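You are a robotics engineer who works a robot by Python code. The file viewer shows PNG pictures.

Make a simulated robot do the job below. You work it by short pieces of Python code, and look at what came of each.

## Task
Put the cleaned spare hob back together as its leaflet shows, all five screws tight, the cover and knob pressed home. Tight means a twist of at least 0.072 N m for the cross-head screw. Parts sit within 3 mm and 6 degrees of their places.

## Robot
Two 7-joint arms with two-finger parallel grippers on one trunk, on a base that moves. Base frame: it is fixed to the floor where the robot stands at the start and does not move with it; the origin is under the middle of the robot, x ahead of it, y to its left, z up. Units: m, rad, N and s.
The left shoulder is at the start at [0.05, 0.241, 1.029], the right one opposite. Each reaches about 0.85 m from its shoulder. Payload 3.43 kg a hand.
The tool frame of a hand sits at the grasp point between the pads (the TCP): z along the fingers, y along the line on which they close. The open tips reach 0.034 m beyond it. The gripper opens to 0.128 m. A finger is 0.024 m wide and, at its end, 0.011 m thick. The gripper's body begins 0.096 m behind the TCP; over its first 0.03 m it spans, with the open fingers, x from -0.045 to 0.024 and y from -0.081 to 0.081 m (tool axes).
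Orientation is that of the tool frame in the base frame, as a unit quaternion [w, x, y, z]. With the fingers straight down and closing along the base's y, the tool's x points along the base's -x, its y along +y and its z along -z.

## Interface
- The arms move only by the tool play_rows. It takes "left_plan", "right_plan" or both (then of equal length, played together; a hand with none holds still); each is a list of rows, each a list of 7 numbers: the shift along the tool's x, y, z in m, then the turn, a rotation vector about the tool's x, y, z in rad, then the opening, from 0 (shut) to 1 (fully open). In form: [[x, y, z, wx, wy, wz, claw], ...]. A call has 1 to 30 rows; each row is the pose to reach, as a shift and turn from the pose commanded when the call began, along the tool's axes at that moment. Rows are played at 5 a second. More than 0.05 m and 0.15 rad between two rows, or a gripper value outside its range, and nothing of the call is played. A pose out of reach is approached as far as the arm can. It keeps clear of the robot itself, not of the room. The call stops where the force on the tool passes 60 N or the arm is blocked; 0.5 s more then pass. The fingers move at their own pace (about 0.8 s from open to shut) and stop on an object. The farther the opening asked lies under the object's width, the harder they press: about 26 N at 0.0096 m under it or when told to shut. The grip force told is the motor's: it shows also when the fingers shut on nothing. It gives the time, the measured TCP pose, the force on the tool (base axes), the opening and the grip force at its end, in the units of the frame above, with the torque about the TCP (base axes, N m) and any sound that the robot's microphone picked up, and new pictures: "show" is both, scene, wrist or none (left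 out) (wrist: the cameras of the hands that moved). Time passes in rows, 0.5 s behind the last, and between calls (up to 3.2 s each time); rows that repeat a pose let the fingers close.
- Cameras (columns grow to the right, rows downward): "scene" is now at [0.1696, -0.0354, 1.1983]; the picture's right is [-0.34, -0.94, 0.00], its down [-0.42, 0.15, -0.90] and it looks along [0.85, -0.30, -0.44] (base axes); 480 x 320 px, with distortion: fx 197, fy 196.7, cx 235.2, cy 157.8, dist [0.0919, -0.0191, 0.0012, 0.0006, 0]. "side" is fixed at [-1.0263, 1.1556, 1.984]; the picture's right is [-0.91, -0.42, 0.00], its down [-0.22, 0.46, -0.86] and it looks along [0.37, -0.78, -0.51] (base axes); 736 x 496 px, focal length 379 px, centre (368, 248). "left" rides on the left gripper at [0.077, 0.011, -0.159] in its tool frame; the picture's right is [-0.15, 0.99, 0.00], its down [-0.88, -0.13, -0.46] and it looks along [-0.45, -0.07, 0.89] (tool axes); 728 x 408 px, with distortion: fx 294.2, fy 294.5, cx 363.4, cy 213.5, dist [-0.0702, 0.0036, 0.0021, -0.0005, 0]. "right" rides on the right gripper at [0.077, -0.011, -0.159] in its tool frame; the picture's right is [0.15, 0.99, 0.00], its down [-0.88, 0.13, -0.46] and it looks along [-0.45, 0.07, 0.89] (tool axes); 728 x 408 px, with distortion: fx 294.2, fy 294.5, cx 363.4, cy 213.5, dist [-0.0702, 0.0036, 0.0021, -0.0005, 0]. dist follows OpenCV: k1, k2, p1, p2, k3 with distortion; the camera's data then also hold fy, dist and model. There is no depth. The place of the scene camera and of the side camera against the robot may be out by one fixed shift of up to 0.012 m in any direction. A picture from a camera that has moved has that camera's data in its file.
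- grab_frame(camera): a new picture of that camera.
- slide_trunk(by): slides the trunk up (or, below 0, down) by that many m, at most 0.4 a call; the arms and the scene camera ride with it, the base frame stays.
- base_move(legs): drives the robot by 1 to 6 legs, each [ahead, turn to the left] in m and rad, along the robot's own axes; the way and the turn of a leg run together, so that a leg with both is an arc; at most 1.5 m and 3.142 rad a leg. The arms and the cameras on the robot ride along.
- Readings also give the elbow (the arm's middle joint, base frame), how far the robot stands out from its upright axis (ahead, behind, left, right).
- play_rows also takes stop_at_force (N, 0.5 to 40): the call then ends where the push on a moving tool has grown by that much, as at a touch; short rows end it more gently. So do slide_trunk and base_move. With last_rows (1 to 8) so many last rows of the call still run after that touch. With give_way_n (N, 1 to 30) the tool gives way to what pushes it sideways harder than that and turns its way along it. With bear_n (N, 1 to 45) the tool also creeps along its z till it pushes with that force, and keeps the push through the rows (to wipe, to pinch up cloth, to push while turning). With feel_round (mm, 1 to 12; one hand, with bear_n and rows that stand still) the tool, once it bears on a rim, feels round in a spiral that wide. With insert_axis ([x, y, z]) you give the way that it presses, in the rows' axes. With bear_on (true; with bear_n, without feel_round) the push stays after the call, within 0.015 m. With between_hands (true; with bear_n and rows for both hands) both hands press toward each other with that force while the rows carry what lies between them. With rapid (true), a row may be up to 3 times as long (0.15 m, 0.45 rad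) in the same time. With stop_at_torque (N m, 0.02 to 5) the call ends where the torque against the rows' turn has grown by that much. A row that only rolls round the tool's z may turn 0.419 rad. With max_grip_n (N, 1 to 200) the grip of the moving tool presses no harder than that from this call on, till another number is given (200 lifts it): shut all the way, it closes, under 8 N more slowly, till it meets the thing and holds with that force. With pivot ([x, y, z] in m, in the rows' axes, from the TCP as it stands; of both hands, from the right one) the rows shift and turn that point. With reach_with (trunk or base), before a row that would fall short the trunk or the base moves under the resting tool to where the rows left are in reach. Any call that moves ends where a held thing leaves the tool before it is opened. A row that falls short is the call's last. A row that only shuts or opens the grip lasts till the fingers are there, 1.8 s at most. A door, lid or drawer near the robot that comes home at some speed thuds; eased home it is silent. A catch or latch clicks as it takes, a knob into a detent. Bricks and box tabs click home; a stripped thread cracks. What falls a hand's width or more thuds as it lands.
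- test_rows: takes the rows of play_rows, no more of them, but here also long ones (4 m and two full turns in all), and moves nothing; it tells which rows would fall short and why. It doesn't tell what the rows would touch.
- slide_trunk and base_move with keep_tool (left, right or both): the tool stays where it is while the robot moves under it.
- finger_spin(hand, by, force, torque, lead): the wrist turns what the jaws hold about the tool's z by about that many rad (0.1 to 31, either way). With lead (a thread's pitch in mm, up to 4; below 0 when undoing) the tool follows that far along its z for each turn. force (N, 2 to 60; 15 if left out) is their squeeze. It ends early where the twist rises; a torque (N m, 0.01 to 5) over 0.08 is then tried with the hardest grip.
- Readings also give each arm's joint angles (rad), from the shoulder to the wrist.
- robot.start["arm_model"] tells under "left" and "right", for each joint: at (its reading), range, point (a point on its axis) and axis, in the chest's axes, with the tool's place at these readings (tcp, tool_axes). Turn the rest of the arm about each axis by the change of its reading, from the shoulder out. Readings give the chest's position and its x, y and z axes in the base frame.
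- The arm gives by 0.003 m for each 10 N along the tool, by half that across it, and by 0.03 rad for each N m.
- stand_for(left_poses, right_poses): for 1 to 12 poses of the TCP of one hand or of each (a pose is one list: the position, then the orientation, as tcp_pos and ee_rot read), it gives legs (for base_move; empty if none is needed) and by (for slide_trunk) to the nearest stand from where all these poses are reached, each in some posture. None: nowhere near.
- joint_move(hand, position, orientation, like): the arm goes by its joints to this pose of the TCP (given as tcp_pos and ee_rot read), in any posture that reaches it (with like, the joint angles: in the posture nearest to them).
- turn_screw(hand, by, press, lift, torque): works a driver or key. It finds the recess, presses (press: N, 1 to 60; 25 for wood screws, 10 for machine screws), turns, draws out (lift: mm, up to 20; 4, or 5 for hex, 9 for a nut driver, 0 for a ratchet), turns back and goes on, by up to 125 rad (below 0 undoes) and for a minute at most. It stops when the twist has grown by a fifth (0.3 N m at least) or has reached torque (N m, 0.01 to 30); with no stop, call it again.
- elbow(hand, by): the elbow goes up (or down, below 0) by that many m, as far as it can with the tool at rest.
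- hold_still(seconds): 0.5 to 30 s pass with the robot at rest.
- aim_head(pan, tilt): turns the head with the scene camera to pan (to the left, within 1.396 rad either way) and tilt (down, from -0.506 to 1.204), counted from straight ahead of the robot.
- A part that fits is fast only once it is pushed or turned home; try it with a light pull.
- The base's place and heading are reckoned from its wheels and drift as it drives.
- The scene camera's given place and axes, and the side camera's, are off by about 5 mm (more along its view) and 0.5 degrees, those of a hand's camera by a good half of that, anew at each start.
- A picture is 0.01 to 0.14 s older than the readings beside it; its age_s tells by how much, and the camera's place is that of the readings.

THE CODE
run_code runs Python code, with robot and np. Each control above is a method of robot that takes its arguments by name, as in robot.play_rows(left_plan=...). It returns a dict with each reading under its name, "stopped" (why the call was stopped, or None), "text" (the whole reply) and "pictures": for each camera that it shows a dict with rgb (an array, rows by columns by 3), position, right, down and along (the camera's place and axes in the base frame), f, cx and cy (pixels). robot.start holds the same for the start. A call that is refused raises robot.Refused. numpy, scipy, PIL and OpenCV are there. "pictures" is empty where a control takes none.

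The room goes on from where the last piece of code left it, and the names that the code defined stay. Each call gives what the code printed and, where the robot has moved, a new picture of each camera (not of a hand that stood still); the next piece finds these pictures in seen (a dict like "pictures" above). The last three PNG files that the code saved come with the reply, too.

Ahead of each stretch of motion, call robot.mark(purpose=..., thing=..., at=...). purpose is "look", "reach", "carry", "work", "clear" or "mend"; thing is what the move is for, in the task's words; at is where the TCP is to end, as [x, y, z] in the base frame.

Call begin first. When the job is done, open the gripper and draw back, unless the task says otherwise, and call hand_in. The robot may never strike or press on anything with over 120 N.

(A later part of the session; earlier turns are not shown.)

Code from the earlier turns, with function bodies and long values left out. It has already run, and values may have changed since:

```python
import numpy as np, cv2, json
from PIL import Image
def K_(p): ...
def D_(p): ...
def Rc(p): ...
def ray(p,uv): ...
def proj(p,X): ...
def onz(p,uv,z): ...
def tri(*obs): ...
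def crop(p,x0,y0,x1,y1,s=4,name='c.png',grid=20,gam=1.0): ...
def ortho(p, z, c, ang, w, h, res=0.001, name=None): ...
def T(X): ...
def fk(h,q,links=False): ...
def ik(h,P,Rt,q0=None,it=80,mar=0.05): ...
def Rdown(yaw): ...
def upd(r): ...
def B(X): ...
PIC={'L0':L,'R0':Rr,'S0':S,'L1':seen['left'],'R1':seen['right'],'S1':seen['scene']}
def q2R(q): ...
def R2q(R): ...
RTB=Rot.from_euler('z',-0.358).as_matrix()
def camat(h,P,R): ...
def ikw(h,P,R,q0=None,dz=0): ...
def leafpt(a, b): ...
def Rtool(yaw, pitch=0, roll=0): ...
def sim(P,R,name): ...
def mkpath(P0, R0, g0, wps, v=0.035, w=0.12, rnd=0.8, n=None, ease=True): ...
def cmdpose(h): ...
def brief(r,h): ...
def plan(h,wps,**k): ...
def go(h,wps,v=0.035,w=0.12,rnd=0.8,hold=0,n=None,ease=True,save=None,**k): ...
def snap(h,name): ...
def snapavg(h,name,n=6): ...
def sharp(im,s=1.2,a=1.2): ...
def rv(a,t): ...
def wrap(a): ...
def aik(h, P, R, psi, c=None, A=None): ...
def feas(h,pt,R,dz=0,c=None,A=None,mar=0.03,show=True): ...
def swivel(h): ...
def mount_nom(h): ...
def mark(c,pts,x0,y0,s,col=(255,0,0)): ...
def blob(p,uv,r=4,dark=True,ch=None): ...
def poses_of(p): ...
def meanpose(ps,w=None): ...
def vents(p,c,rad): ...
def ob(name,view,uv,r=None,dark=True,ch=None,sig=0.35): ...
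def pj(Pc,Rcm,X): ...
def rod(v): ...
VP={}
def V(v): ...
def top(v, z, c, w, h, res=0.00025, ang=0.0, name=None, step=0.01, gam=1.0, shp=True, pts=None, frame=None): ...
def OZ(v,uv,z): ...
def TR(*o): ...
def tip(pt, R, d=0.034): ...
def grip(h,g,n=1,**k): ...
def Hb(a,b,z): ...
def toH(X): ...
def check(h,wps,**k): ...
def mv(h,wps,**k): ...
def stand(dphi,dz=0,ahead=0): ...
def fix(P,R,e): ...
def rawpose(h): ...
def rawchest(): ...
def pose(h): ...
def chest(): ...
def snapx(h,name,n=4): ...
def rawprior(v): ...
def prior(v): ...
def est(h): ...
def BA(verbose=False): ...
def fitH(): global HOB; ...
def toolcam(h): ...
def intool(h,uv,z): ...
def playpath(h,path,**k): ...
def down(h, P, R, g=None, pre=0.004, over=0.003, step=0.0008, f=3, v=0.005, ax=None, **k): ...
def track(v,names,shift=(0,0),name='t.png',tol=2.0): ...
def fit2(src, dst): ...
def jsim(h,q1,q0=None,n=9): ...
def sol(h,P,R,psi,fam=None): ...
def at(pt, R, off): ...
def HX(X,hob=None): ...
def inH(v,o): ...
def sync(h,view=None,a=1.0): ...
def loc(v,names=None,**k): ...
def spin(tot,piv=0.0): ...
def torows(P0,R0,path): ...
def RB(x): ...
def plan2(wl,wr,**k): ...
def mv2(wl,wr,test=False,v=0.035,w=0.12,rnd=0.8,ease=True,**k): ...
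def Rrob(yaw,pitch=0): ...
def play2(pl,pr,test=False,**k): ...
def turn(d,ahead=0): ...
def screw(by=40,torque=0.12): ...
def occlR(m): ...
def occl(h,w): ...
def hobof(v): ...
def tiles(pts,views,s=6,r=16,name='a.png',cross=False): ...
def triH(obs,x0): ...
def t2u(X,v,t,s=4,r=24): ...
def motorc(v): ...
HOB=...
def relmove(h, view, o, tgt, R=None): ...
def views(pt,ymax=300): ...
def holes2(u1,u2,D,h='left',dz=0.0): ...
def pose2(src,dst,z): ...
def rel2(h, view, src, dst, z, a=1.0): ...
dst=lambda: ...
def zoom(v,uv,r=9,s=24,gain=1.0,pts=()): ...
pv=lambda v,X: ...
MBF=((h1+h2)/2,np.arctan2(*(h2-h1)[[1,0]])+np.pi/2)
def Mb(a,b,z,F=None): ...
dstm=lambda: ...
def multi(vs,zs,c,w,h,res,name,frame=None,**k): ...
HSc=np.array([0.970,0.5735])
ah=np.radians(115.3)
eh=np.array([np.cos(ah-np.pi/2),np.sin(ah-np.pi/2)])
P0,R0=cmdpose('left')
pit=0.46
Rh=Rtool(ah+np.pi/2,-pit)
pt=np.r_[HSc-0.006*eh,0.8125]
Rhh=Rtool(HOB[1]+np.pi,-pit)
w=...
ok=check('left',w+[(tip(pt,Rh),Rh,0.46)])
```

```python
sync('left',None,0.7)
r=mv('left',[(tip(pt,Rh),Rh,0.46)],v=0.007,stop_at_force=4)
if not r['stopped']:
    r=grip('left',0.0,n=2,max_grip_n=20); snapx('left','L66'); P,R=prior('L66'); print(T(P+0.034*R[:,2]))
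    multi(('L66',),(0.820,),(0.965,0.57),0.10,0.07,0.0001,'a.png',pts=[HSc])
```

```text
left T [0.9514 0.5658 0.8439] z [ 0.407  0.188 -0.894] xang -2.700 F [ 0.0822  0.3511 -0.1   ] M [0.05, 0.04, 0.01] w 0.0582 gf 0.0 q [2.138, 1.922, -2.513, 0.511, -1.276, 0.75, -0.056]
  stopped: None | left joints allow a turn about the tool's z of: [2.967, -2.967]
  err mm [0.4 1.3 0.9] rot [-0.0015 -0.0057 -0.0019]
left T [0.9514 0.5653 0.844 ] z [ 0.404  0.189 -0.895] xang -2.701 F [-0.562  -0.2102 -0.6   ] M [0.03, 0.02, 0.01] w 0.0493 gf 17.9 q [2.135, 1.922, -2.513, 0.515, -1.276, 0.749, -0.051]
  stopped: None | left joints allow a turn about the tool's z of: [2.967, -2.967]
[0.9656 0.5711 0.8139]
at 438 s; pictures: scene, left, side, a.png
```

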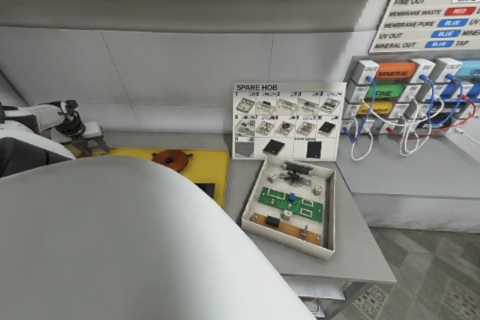

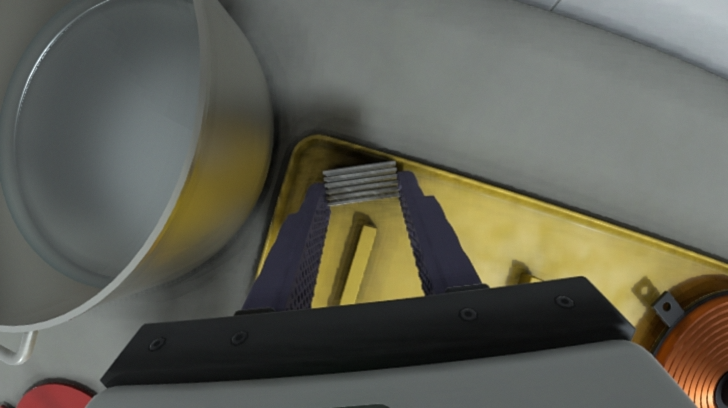

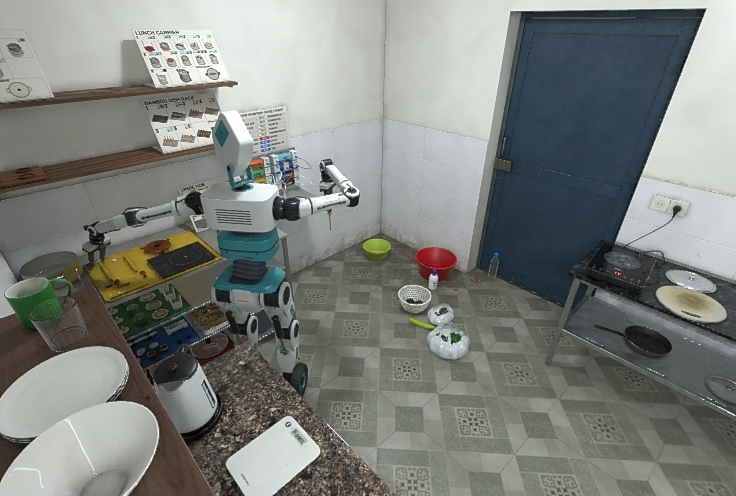

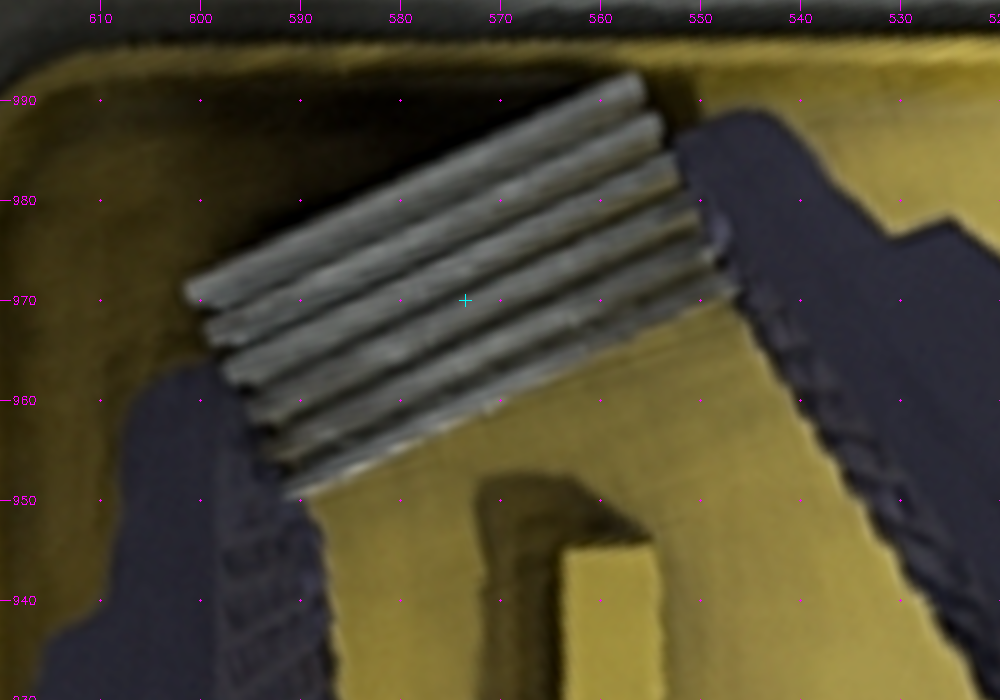

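```python
P6,R6=prior('L66'); hsT=R6.T@(B((0.9713,0.574,0.820))-P6); print(hsT)
Rz=lambda a:rv([0,0,1],a)
Rhs=lambda:Rz(HOB[1]+np.pi/2-np.radians(115.0))@R6
top('L64',0.819,(-0.032,0),0.2,0.08,0.00014,frame=hobof('L64'),name='a.png',pts=[(-0.016,0.0495),(-0.013,-0.0525),(-0.0535,-0.0525)])
P0,R0=cmdpose('left'); Re=Rhs(); Pe=at(Hb(-0.016,0.0495,0.834),Re,hsT)
R1=Rtool(3.45,-pit);R2=Rtool(2.95,-pit)
w=[(P0+RTB@np.array([-0.004,-0.002,0.035]),R0,0),(at((0.92,0.48,0.90),R1,hsT),R1,0),(at((0.80,-0.05,0.91),R2,hsT),R2,0),(Pe+[0,0,0.065],Re,0),(Pe+[0,0,0.018],Re,0)]
ok=check('left',w+[(Pe,Re,0)],v=0.03); print(ok)
if ok:
    robot.mark(purpose='carry',thing='heat sink',at=Pe.tolist())
    r=mv('left',w,v=0.03); snapx('left','L67'); loc('L67',names=['postR','postL','vent2','vent3','vent4','vent1']); print(inH('L67',hsT))
    top('L67',0.819,(-0.016,0.05),0.10,0.07,0.0001,frame=HOB,name='b.png',pts=[(-0.016,0.0495)])
```

```text
[ 0.0085 -0.0002  0.0314]
True
left T [ 0.7479 -0.1414  0.8745] z [ 0.425 -0.14  -0.894] xang 2.826 F [-1.0997  0.6563 -0.7   ] M [-0.03, -0.04, 0.03] w 0.0493 gf 17.7 q [1.26, 1.051, -1.672, 2.047, -2.36, 1.367, 1.728]
  stopped: None | left joints allow a turn about the tool's z of: [5.061, -1.396]
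  err mm [ 0.  -0.5 -1.8] rot [ 0.0013 -0.0012 -0.0017]
  dropped vent1
L67 hob moved [-0.1 -0.5  0.2] view [ 0.   0.  -0.2] res [0.3 0.1 0.1 0.1 0.8] HOB [ 0.768  -0.2001] -0.3185
[-15.7351  49.9336 849.9693]
at 444 s; pictures: scene, left, side, a.png, t.png, b.png
```

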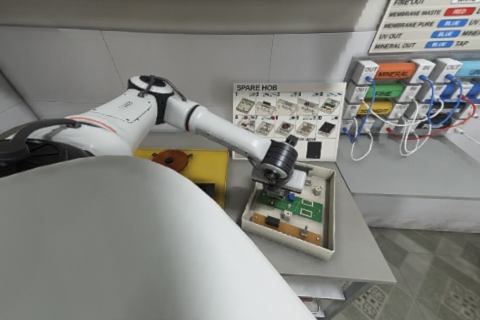

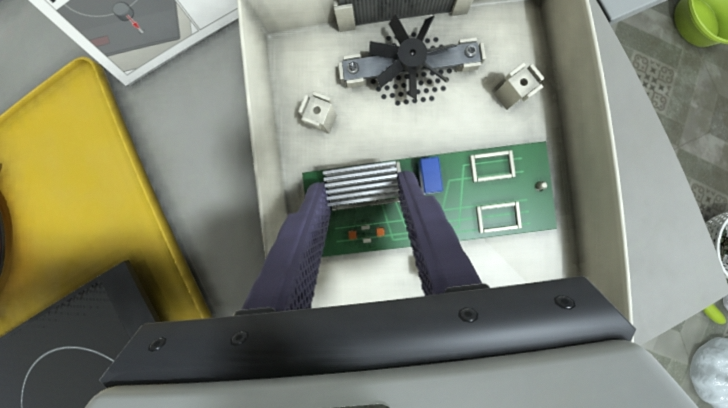

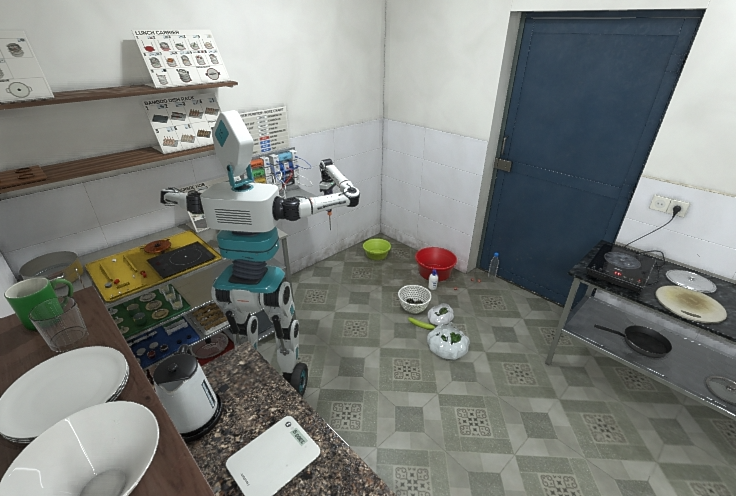

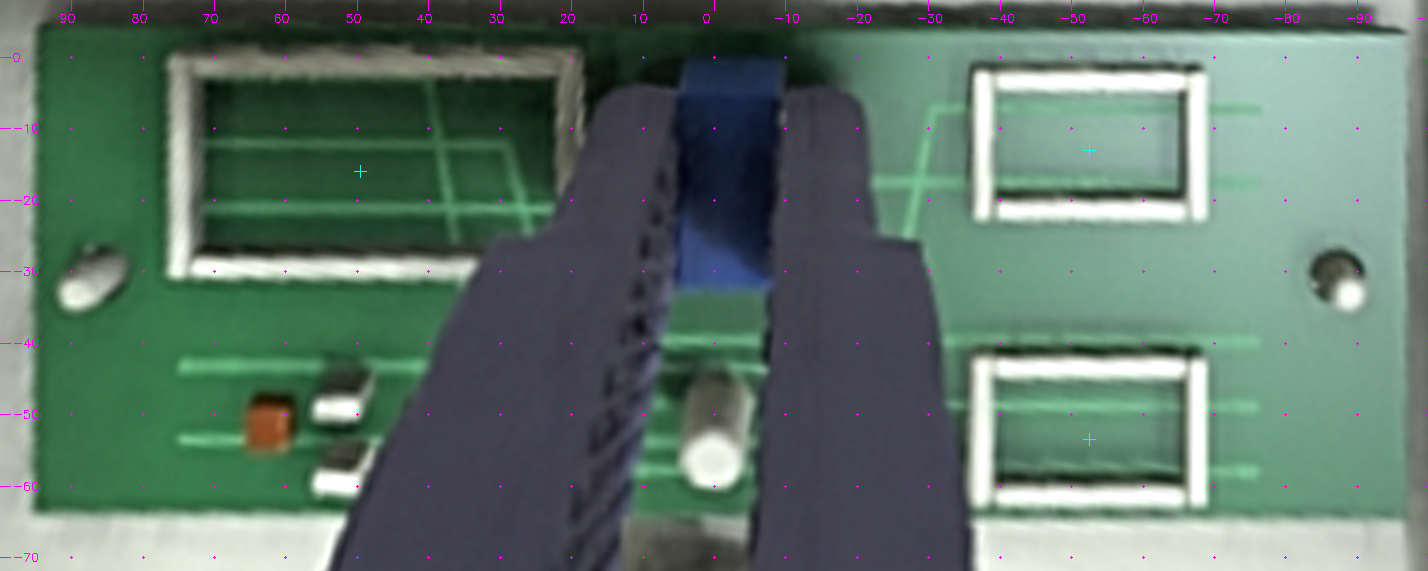

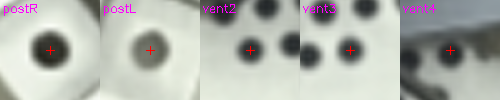

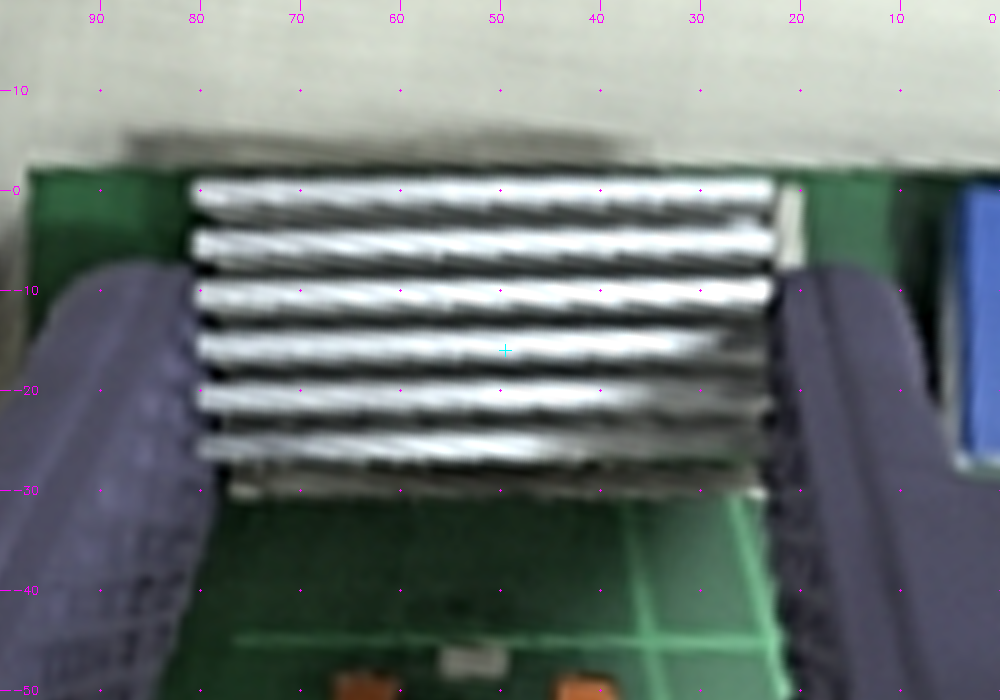

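```python
def relR(h,view,o,tgt,R,a=1.0):
    Pv,Rv=VP[view] if view in VP else prior(view); Pc,Rcm=cmdpose(h)
    Pm,Rm=meanpose([(Pv,Rv),(Pc,Rcm)],[a,1-a]) if a<1 else (Pv,Rv)
    Rn=(R@Rm.T)@Rcm
    return Pc+Rcm@o+(B(tgt)-(Pm+Rm@o))-Rn@o,Rn
a1=top('L67',0.850,(-0.016,0.05),0.07,0.04,0.0001,frame=HOB,pts=[inH('L67',hsT)/1000])
P,R=relR('left','L67',hsT,Hb(-0.0153,0.0483,0.8415),Rhs(),0.8)
r=mv('left',[(P,R,0)],v=0.002,stop_at_force=4); snapx('left','L68'); loc('L68',names=['postR','postL','vent2','vent3']); print(inH('L68',hsT))
a2=top('L68',inH('L68',hsT)[2]/1000,(-0.016,0.05),0.07,0.04,0.0001,frame=HOB,pts=[inH('L68',hsT)/1000])
Image.fromarray(np.hstack([a1,a2])).save('a.png')
top('L68',0.819,(-0.016,0.05),0.10,0.07,0.0001,frame=HOB,name='b.png',pts=[(-0.0153,0.0483)])
```

```text
left T [ 0.7481 -0.1422  0.866 ] z [ 0.423 -0.136 -0.896] xang 2.823 F [ 0.1523  0.1637 -0.6   ] M [0.01, 0.02, -0.01] w 0.0493 gf 17.5 q [1.29, 1.038, -1.721, 2.033, -2.358, 1.346, 1.745]
  stopped: None | left joints allow a turn about the tool's z of: [5.061, -1.396]
  err mm [ 0.3  0.4 -1.4] rot [ 0.0074 -0.0003 -0.0043]
L68 hob moved [ 0.5  0.4 -1.9] view [-0.  -0.  -0.2] res [0.1 0.1 0.1 0.1] HOB [ 0.7685 -0.1997] -0.3204
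[-15.4531  48.046  842.0548]
at 446 s; pictures: scene, left, side, t.png, a.png, b.png
```

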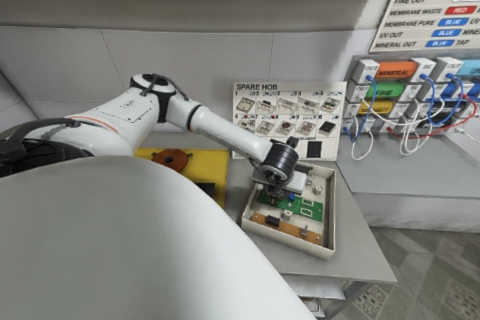

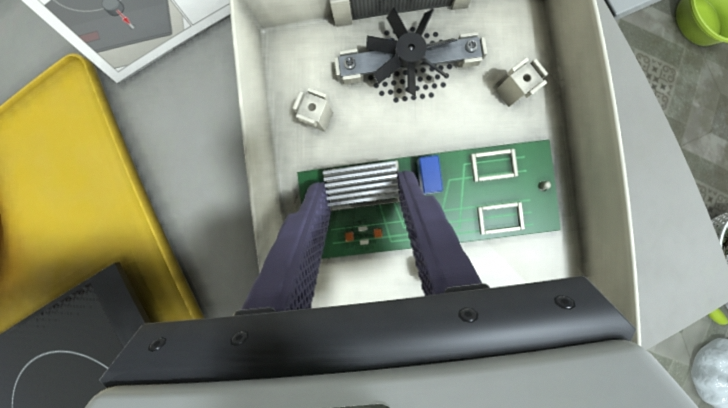

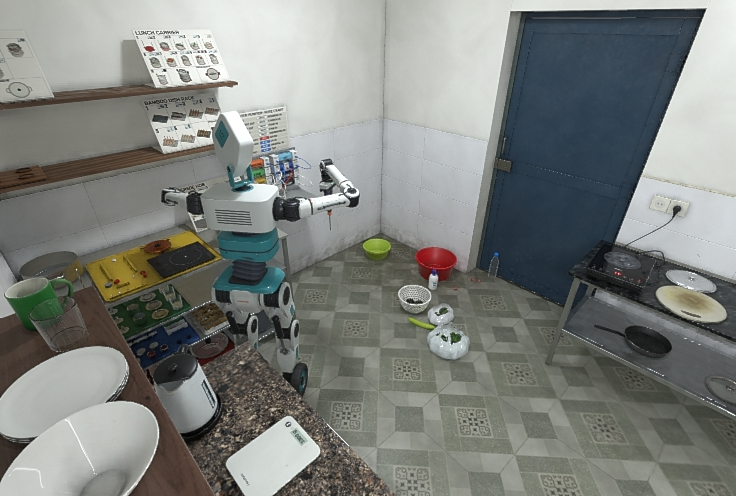

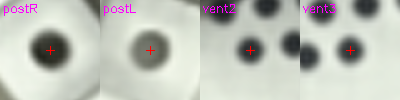

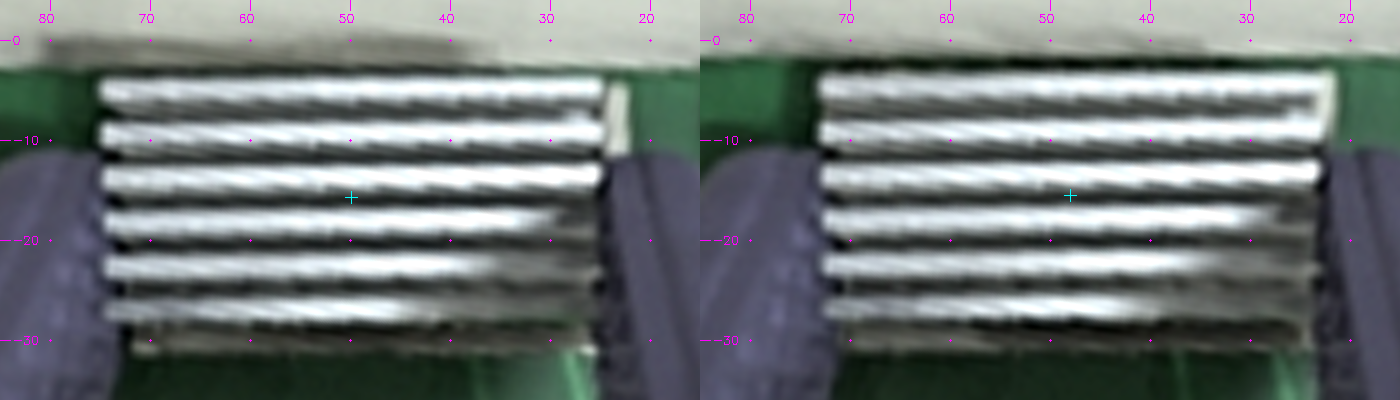

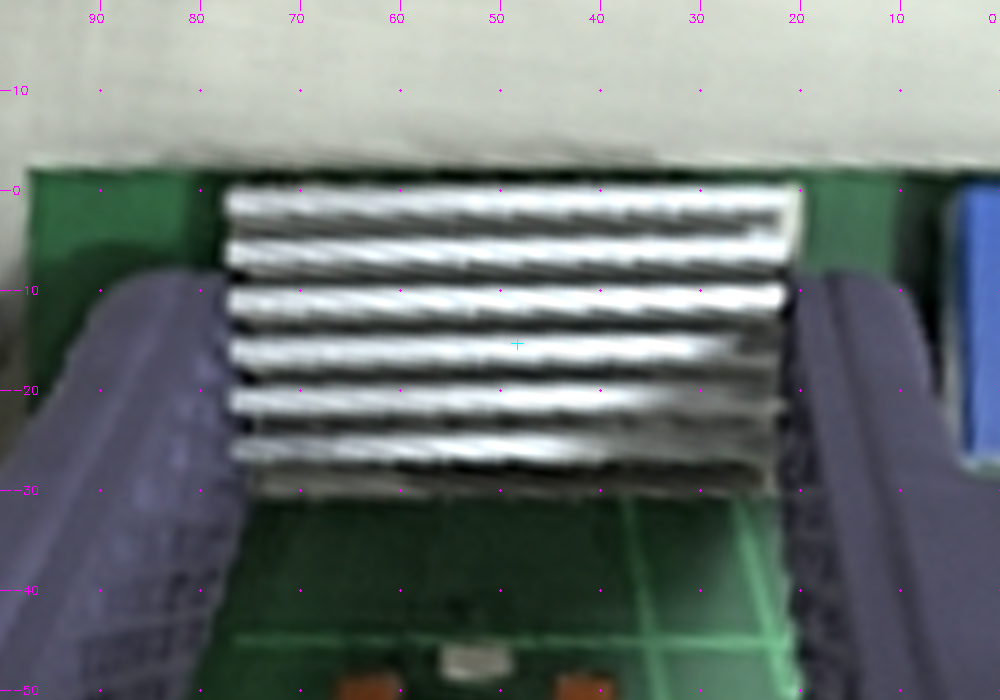

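```python
P,R=relR('left','L68',hsT,Hb(-0.0151,0.0483,0.834),Rhs(),0.8)
r=down('left',P,R,0,pre=0.006,over=0.004,step=0.0008,f=4,v=0.002)
snapx('left','L69'); loc('L69',names=['postR','postL','vent2','vent3']); print(inH('L69',hsT))
crop(PIC['L69'],280,130,460,260,s=7,name='b.png')
```

```text
left T [ 0.7508 -0.1423  0.8591] z [ 0.425 -0.146 -0.893] xang 2.827 F [0.3396 0.2338 1.4   ] M [0.03, -0.04, -0.01] w 0.0493 gf 17.8 q [1.269, 1.038, -1.724, 2.021, -2.382, 1.321, 1.754]
  stopped: stopped in row 14 (left hand): the force on the tool changed by as much as was asked; the commanded pose now lies on the row's line, as far along as the tool got | left joints allow a turn about the tool's z of: [5.061, -1.396] / stopped in row 14 (left hand): the force on the tool changed by as much as was asked; the commanded pose now lies on the row's line, as far along as the tool got
L69 hob moved [ 0.3 -0.6 -0. ] view [-0.   0.  -0.9] res [0.3 0.2 0.1 0.1] HOB [ 0.7688 -0.2003] -0.3204
[-14.2572  48.906  833.694 ]
at 449 s; pictures: scene, left, side, t.png, b.png
```

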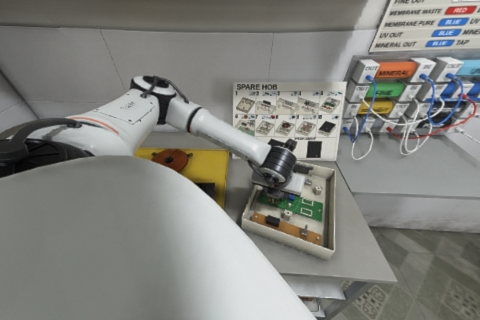

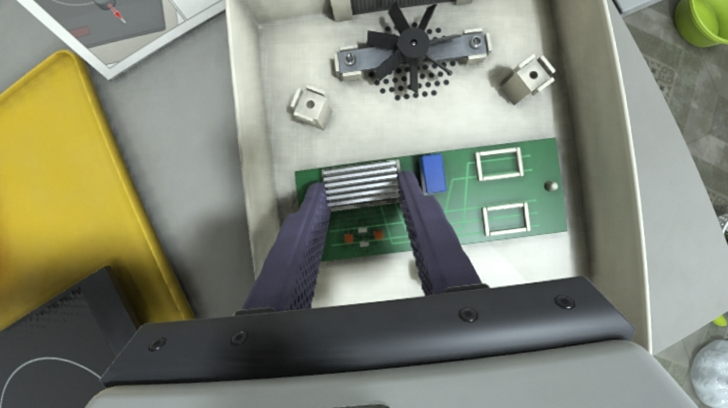

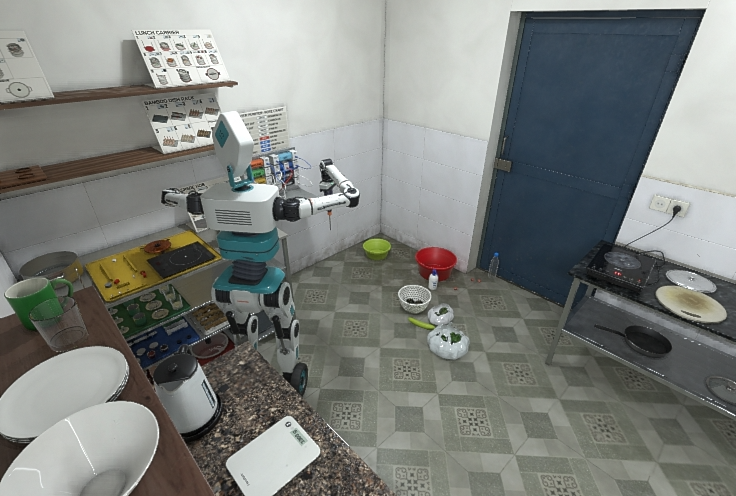

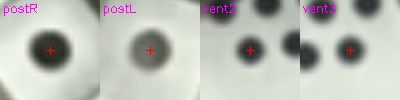

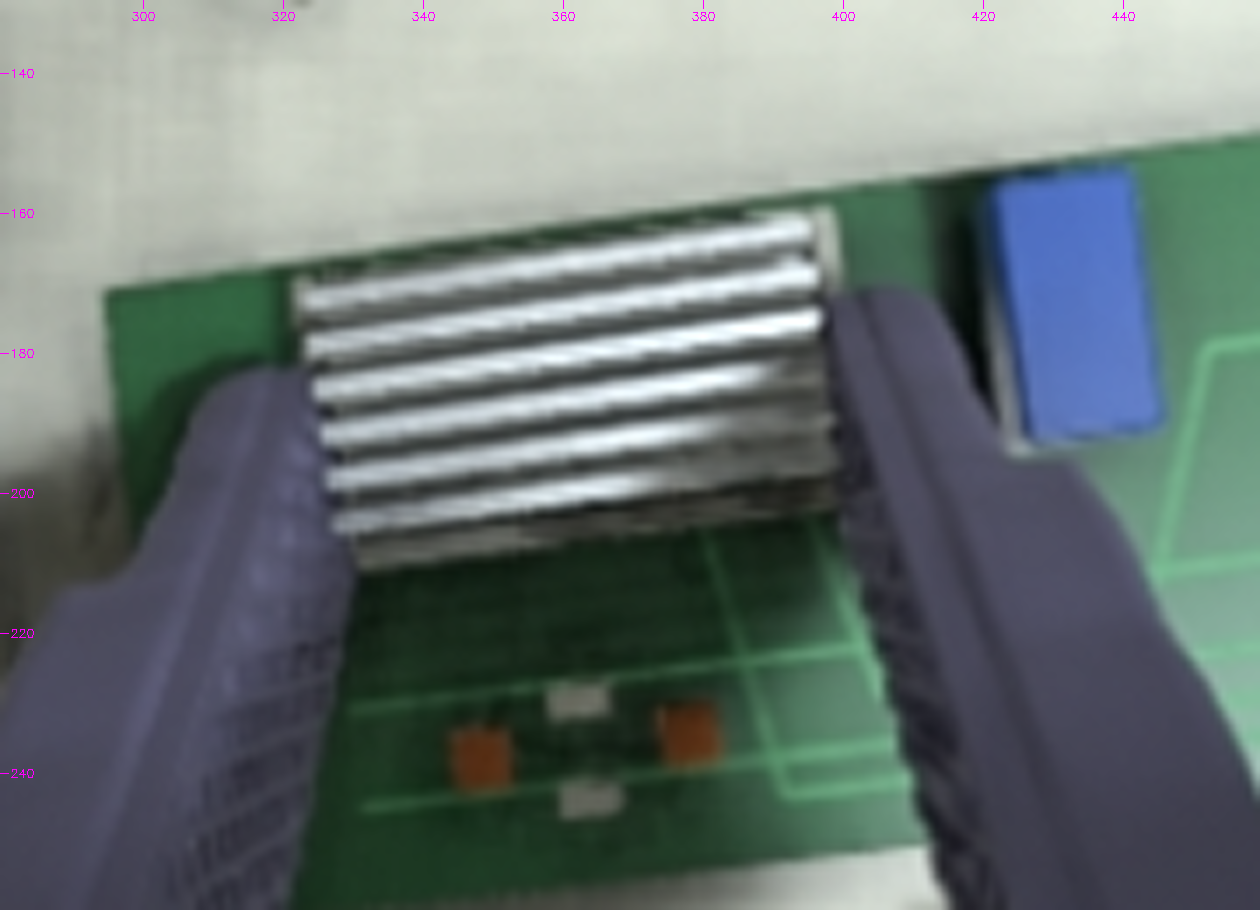

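```python
Rc_=Rtool(2.95); CH=np.array([0.6935,0.4145]); sync('left','L69'); P0,R0=cmdpose('left')
Ra=Rtool(2.85,-0.35)
w=[(P0+[0,0,0.06],R0,0.44),(tip((0.77,-0.03,0.905),Ra),Ra,0.4),(tip((0.72,0.33,0.895),Rc_),Rc_,0.29),(tip((*CH,0.87),Rc_),Rc_,0.29),(tip((*CH,0.832),Rc_),Rc_,0.29)]
ok=check('left',w+[(tip((*CH,0.806),Rc_),Rc_,0.29)]); print(ok)
if ok:
    robot.mark(purpose='clear',thing='heat sink',at=(P0+[0,0,0.06]).tolist())
    r=grip('left',0.44)
    robot.mark(purpose='reach',thing='choke',at=tip((*CH,0.806),Rc_).tolist())
    r=mv('left',w); snapx('left','L70'); P,R=prior('L70'); print(T(P+0.034*R[:,2]))
    multi(('L70',),(0.8145,),(0.68,0.43),0.10,0.09,0.00012,'a.png',pts=[CH])
```

```text
True
left T [ 0.7504 -0.1423  0.8596] z [ 0.427 -0.147 -0.892] xang 2.828 F [-0.3989 -1.2169  2.4   ] M [0.0, -0.04, -0.05] w 0.0558 gf 0.1 q [1.269, 1.04, -1.724, 2.026, -2.386, 1.321, 1.756]
  stopped: None | left joints allow a turn about the tool's z of: [5.061, -1.396]
left T [0.6916 0.4149 0.8659] z [-0.002  0.004 -1.   ] xang 2.957 F [ 0.4562 -0.3632 -0.1   ] M [0.03, -0.02, 0.01] w 0.0378 gf 0.0 q [1.216, 2.45, -1.991, 1.834, -1.438, 0.885, -0.017]
  stopped: None | left joints allow a turn about the tool's z of: [2.967, -4.887]
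  err mm [-1.9  0.4 -0.1] rot [0.0038 0.0023 0.0073]
[0.6914 0.4146 0.8323]
at 455 s; pictures: scene, left, side, a.png
```

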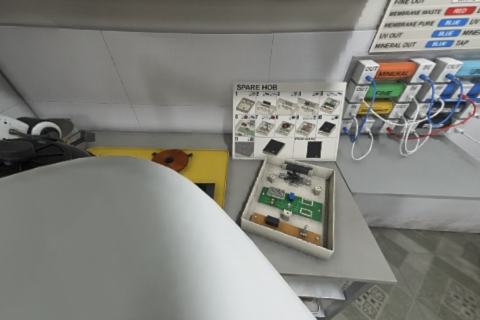

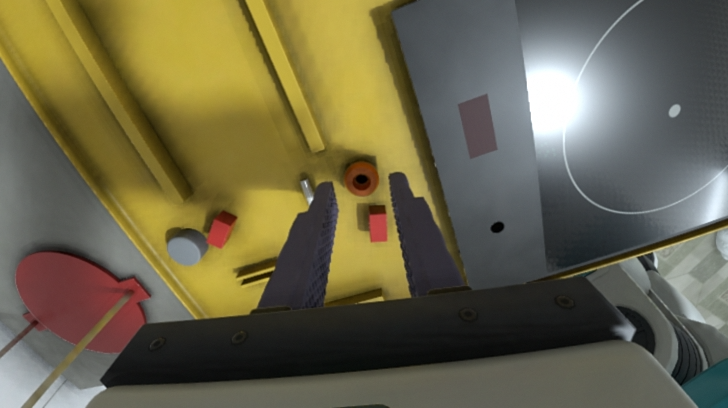

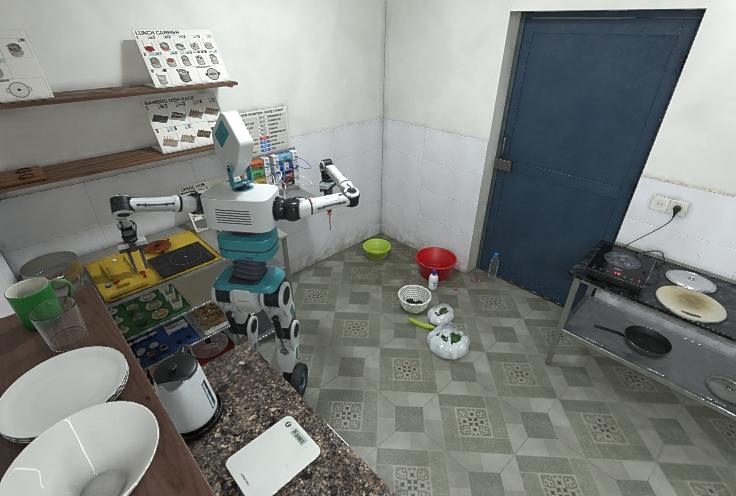

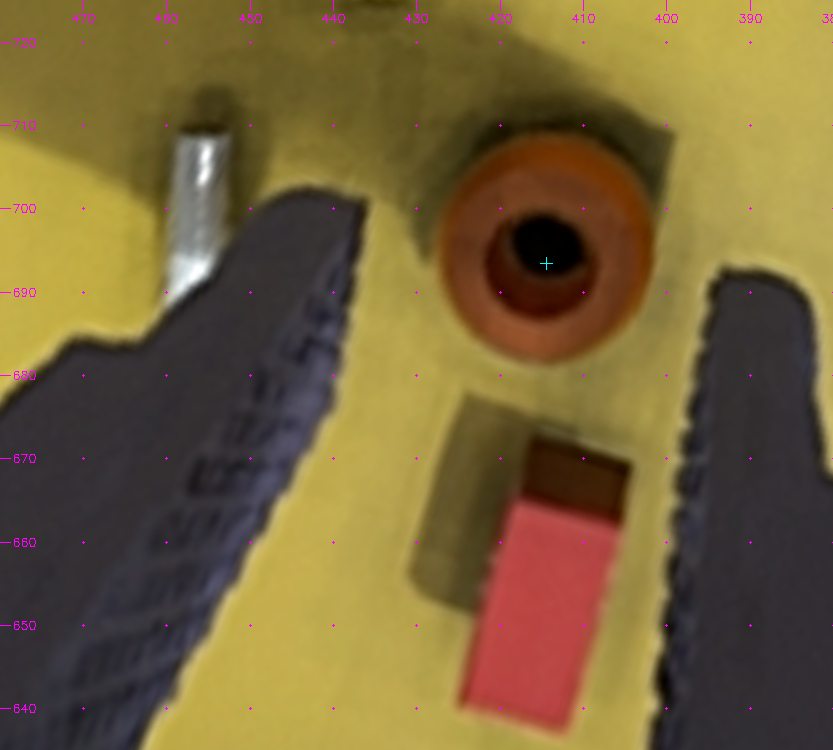

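```python
sync('left',None,0.7); CH=np.array([0.6933,0.415])
r=mv('left',[(tip((*CH,0.8062),Rc_),Rc_,0.28)],v=0.006,stop_at_force=4)
assert not r['stopped']
r=grip('left',0.0,n=2,max_grip_n=12); snapx('left','L71'); P,R=prior('L71'); print(T(P+0.034*R[:,2]))
multi(('L71',),(0.8145,),(0.693,0.415),0.05,0.05,0.0001,'a.png',pts=[CH])
```

```text
left T [0.6905 0.4148 0.8415] z [ 0.  0. -1.] xang 2.947 F [ 0.1051 -0.281  -0.1   ] M [0.01, -0.02, -0.01] w 0.0355 gf 0.1 q [1.178, 2.381, -2.063, 1.799, -1.403, 0.777, -0.03]
  stopped: None | left joints allow a turn about the tool's z of: [2.967, -4.887]
  err mm [-2.8 -0.2  1.3] rot [ 0.      0.     -0.0034]
left T [0.6906 0.4147 0.8415] z [ 0.  0. -1.] xang 2.949 F [ 0.2689 -0.4333  0.4   ] M [0.02, 0.02, 0.0] w 0.0264 gf 10.1 q [1.178, 2.381, -2.063, 1.801, -1.405, 0.777, -0.03]
  stopped: None | left joints allow a turn about the tool's z of: [2.967, -4.887]
[0.6914 0.4143 0.8076]
at 458 s; pictures: scene, left, side, a.png
```

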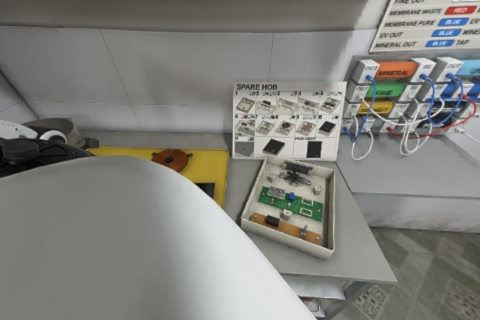

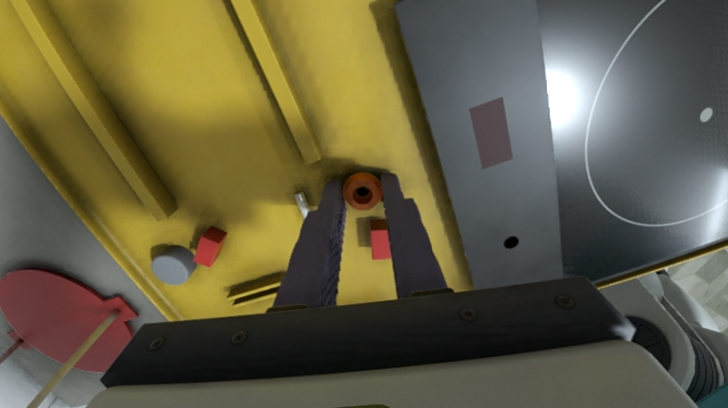

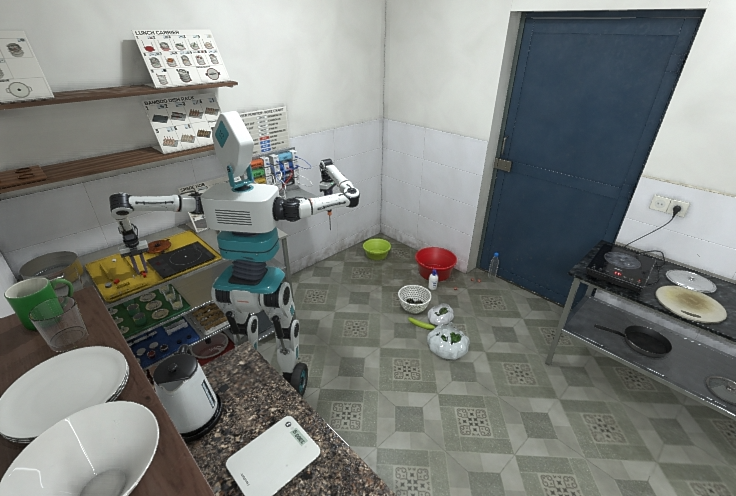

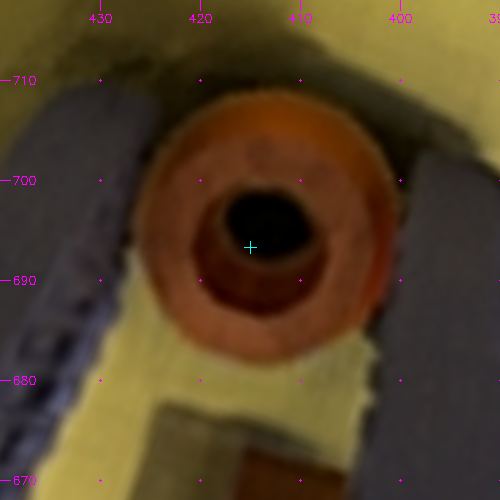

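```python
chT=R.T@(B((0.6931,0.4141,0.8145))-P); print(chT)
Rb_=lambda:Rtool(HOB[1]+np.pi)
P0,R0=cmdpose('left'); Re=Rb_(); Pe=at(Hb(-0.0505,0.0002,0.8287),Re,chT)
w=[(P0+[0,0,0.045],R0,0),(at((0.71,0.32,0.90),Rc_,chT),Rc_,0),(at((0.725,-0.09,0.905),Re,chT),Re,0),(Pe+[0,0,0.065],Re,0),(Pe+[0,0,0.020],Re,0)]
ok=check('left',w+[(Pe,Re,0)]); print(ok)
if ok:
    robot.mark(purpose='carry',thing='choke',at=Pe.tolist())
    r=mv('left',w); snapx('left','L72'); loc('L72',names=['postR','postL','vent2','vent3']); print(inH('L72',chT))
    crop(PIC['L72'],240,100,500,260,s=5,name='b.png')
```

```text
[ 0.0017 -0.0001  0.0271]
True
left T [ 0.717  -0.1827  0.8773] z [ 0.004 -0.004 -1.   ] xang 2.821 F [ 0.1172  0.2574 -0.4   ] M [0.01, -0.02, 0.02] w 0.0264 gf 9.3 q [1.059, 0.846, -1.194, 1.682, -1.906, 1.583, 1.34]
  stopped: None | left joints allow a turn about the tool's z of: [4.363, -1.745]
  err mm [-2.3  1.   1.5] rot [-0.0039 -0.0041  0.0001]
L72 hob moved [-1.2  1.7  0.4] view [ 0.  -0.1 -1. ] res [0.1 0.5 0.4 0.1] HOB [ 0.7676 -0.1986] -0.32
[-51.6039  -1.1553 849.4539]
at 462 s; pictures: scene, left, side, t.png, b.png
```

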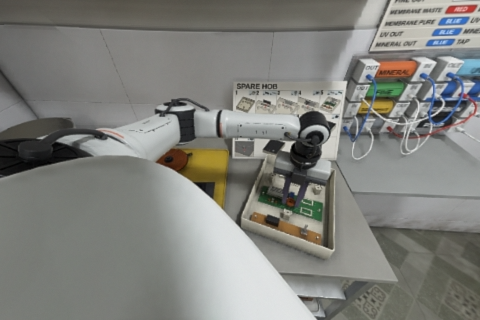

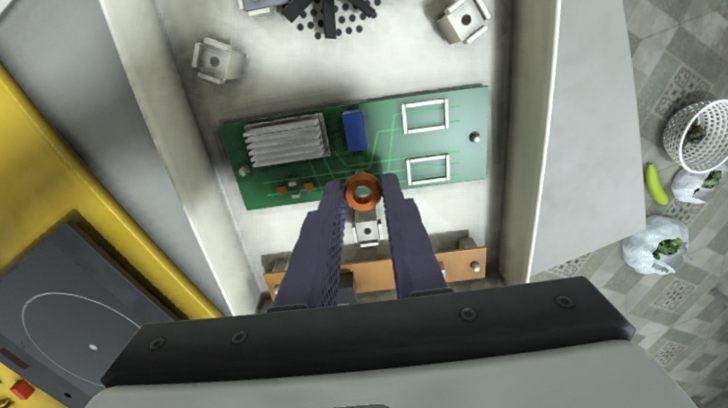

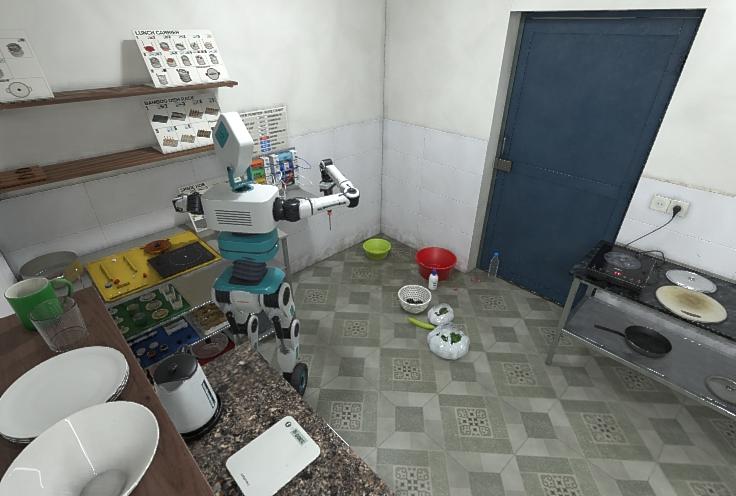

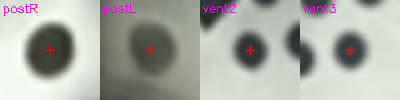

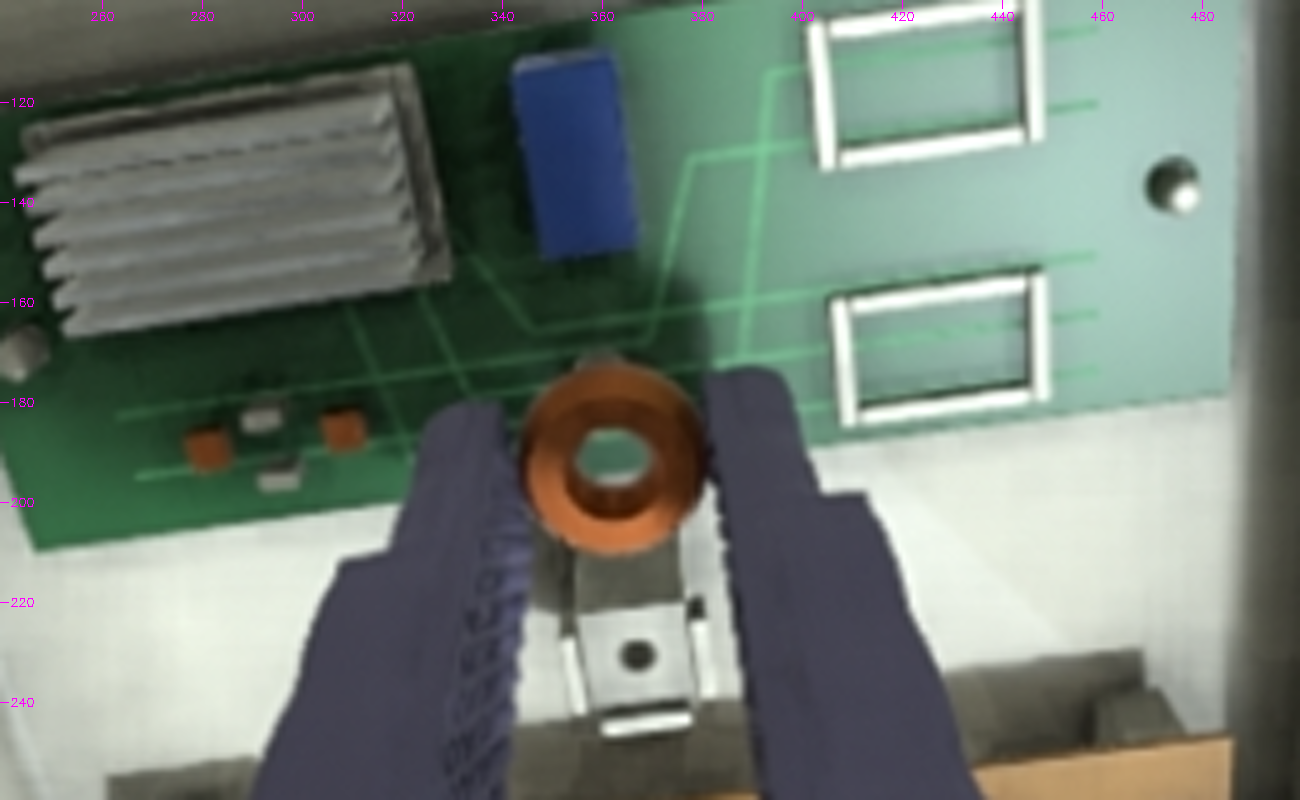

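```python
loc('L72',names=['postR','postL','vent2','vent3'],man={'postF':blob(PIC['L72'],(366.8,230.6),4.5)}); print(inH('L72',chT))
P,R=relR('left','L72',chT,Hb(-0.0505,0.0002,0.8287),Rb_(),0.75)
P0,R0=cmdpose('left')
path=mkpath(P0,R0,0,[(P+[0,0,0.016],R,0),(P+[0,0,0.004],R,0)],v=0.002,ease=False,rnd=0)+[(P+[0,0,0.004-0.0008*i],R,0) for i in range(1,11)]
r=playpath('left',path,stop_at_force=4)
snapx('left','L73'); loc('L73',names=['postR','postL','vent2','vent3']); print(inH('L73',chT))
crop(PIC['L73'],240,100,500,260,s=5,name='b.png')
```

```text
L72 hob moved [ 0.   0.1 -0.9] view [-0.  -0.  -0.8] res [0.3 0.7 0.3 0.1 0.3] HOB [ 0.7676 -0.1985] -0.3208
[-51.6625  -1.2685 849.6862]
left T [ 0.7181 -0.182   0.8569] z [-0.004  0.004 -1.   ] xang 2.823 F [-0.3046 -0.3275 -0.3   ] M [0.0, 0.01, 0.01] w 0.0264 gf 10.5 q [1.03, 0.831, -1.208, 1.637, -1.923, 1.546, 1.318]
  stopped: stopped in row 18 (left hand): the force on the tool changed by as much as was asked; the commanded pose now lies on the row's line, as far along as the tool got | left joints allow a turn about the tool's z of: [4.363, -1.745] / stopped in row 18 (left hand): the force on the tool changed by as much as was asked; the commanded pose now lies on the row's line, as far along as the tool got
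L73 hob moved [-0.1  0.6  0.7] view [-0.  -0.  -1.4] res [0.1 0.3 0.2 0. ] HOB [ 0.7676 -0.1979] -0.3202
[-49.9645  -0.7503 828.1891]
at 467 s; pictures: scene, left, side, t.png, b.png
```

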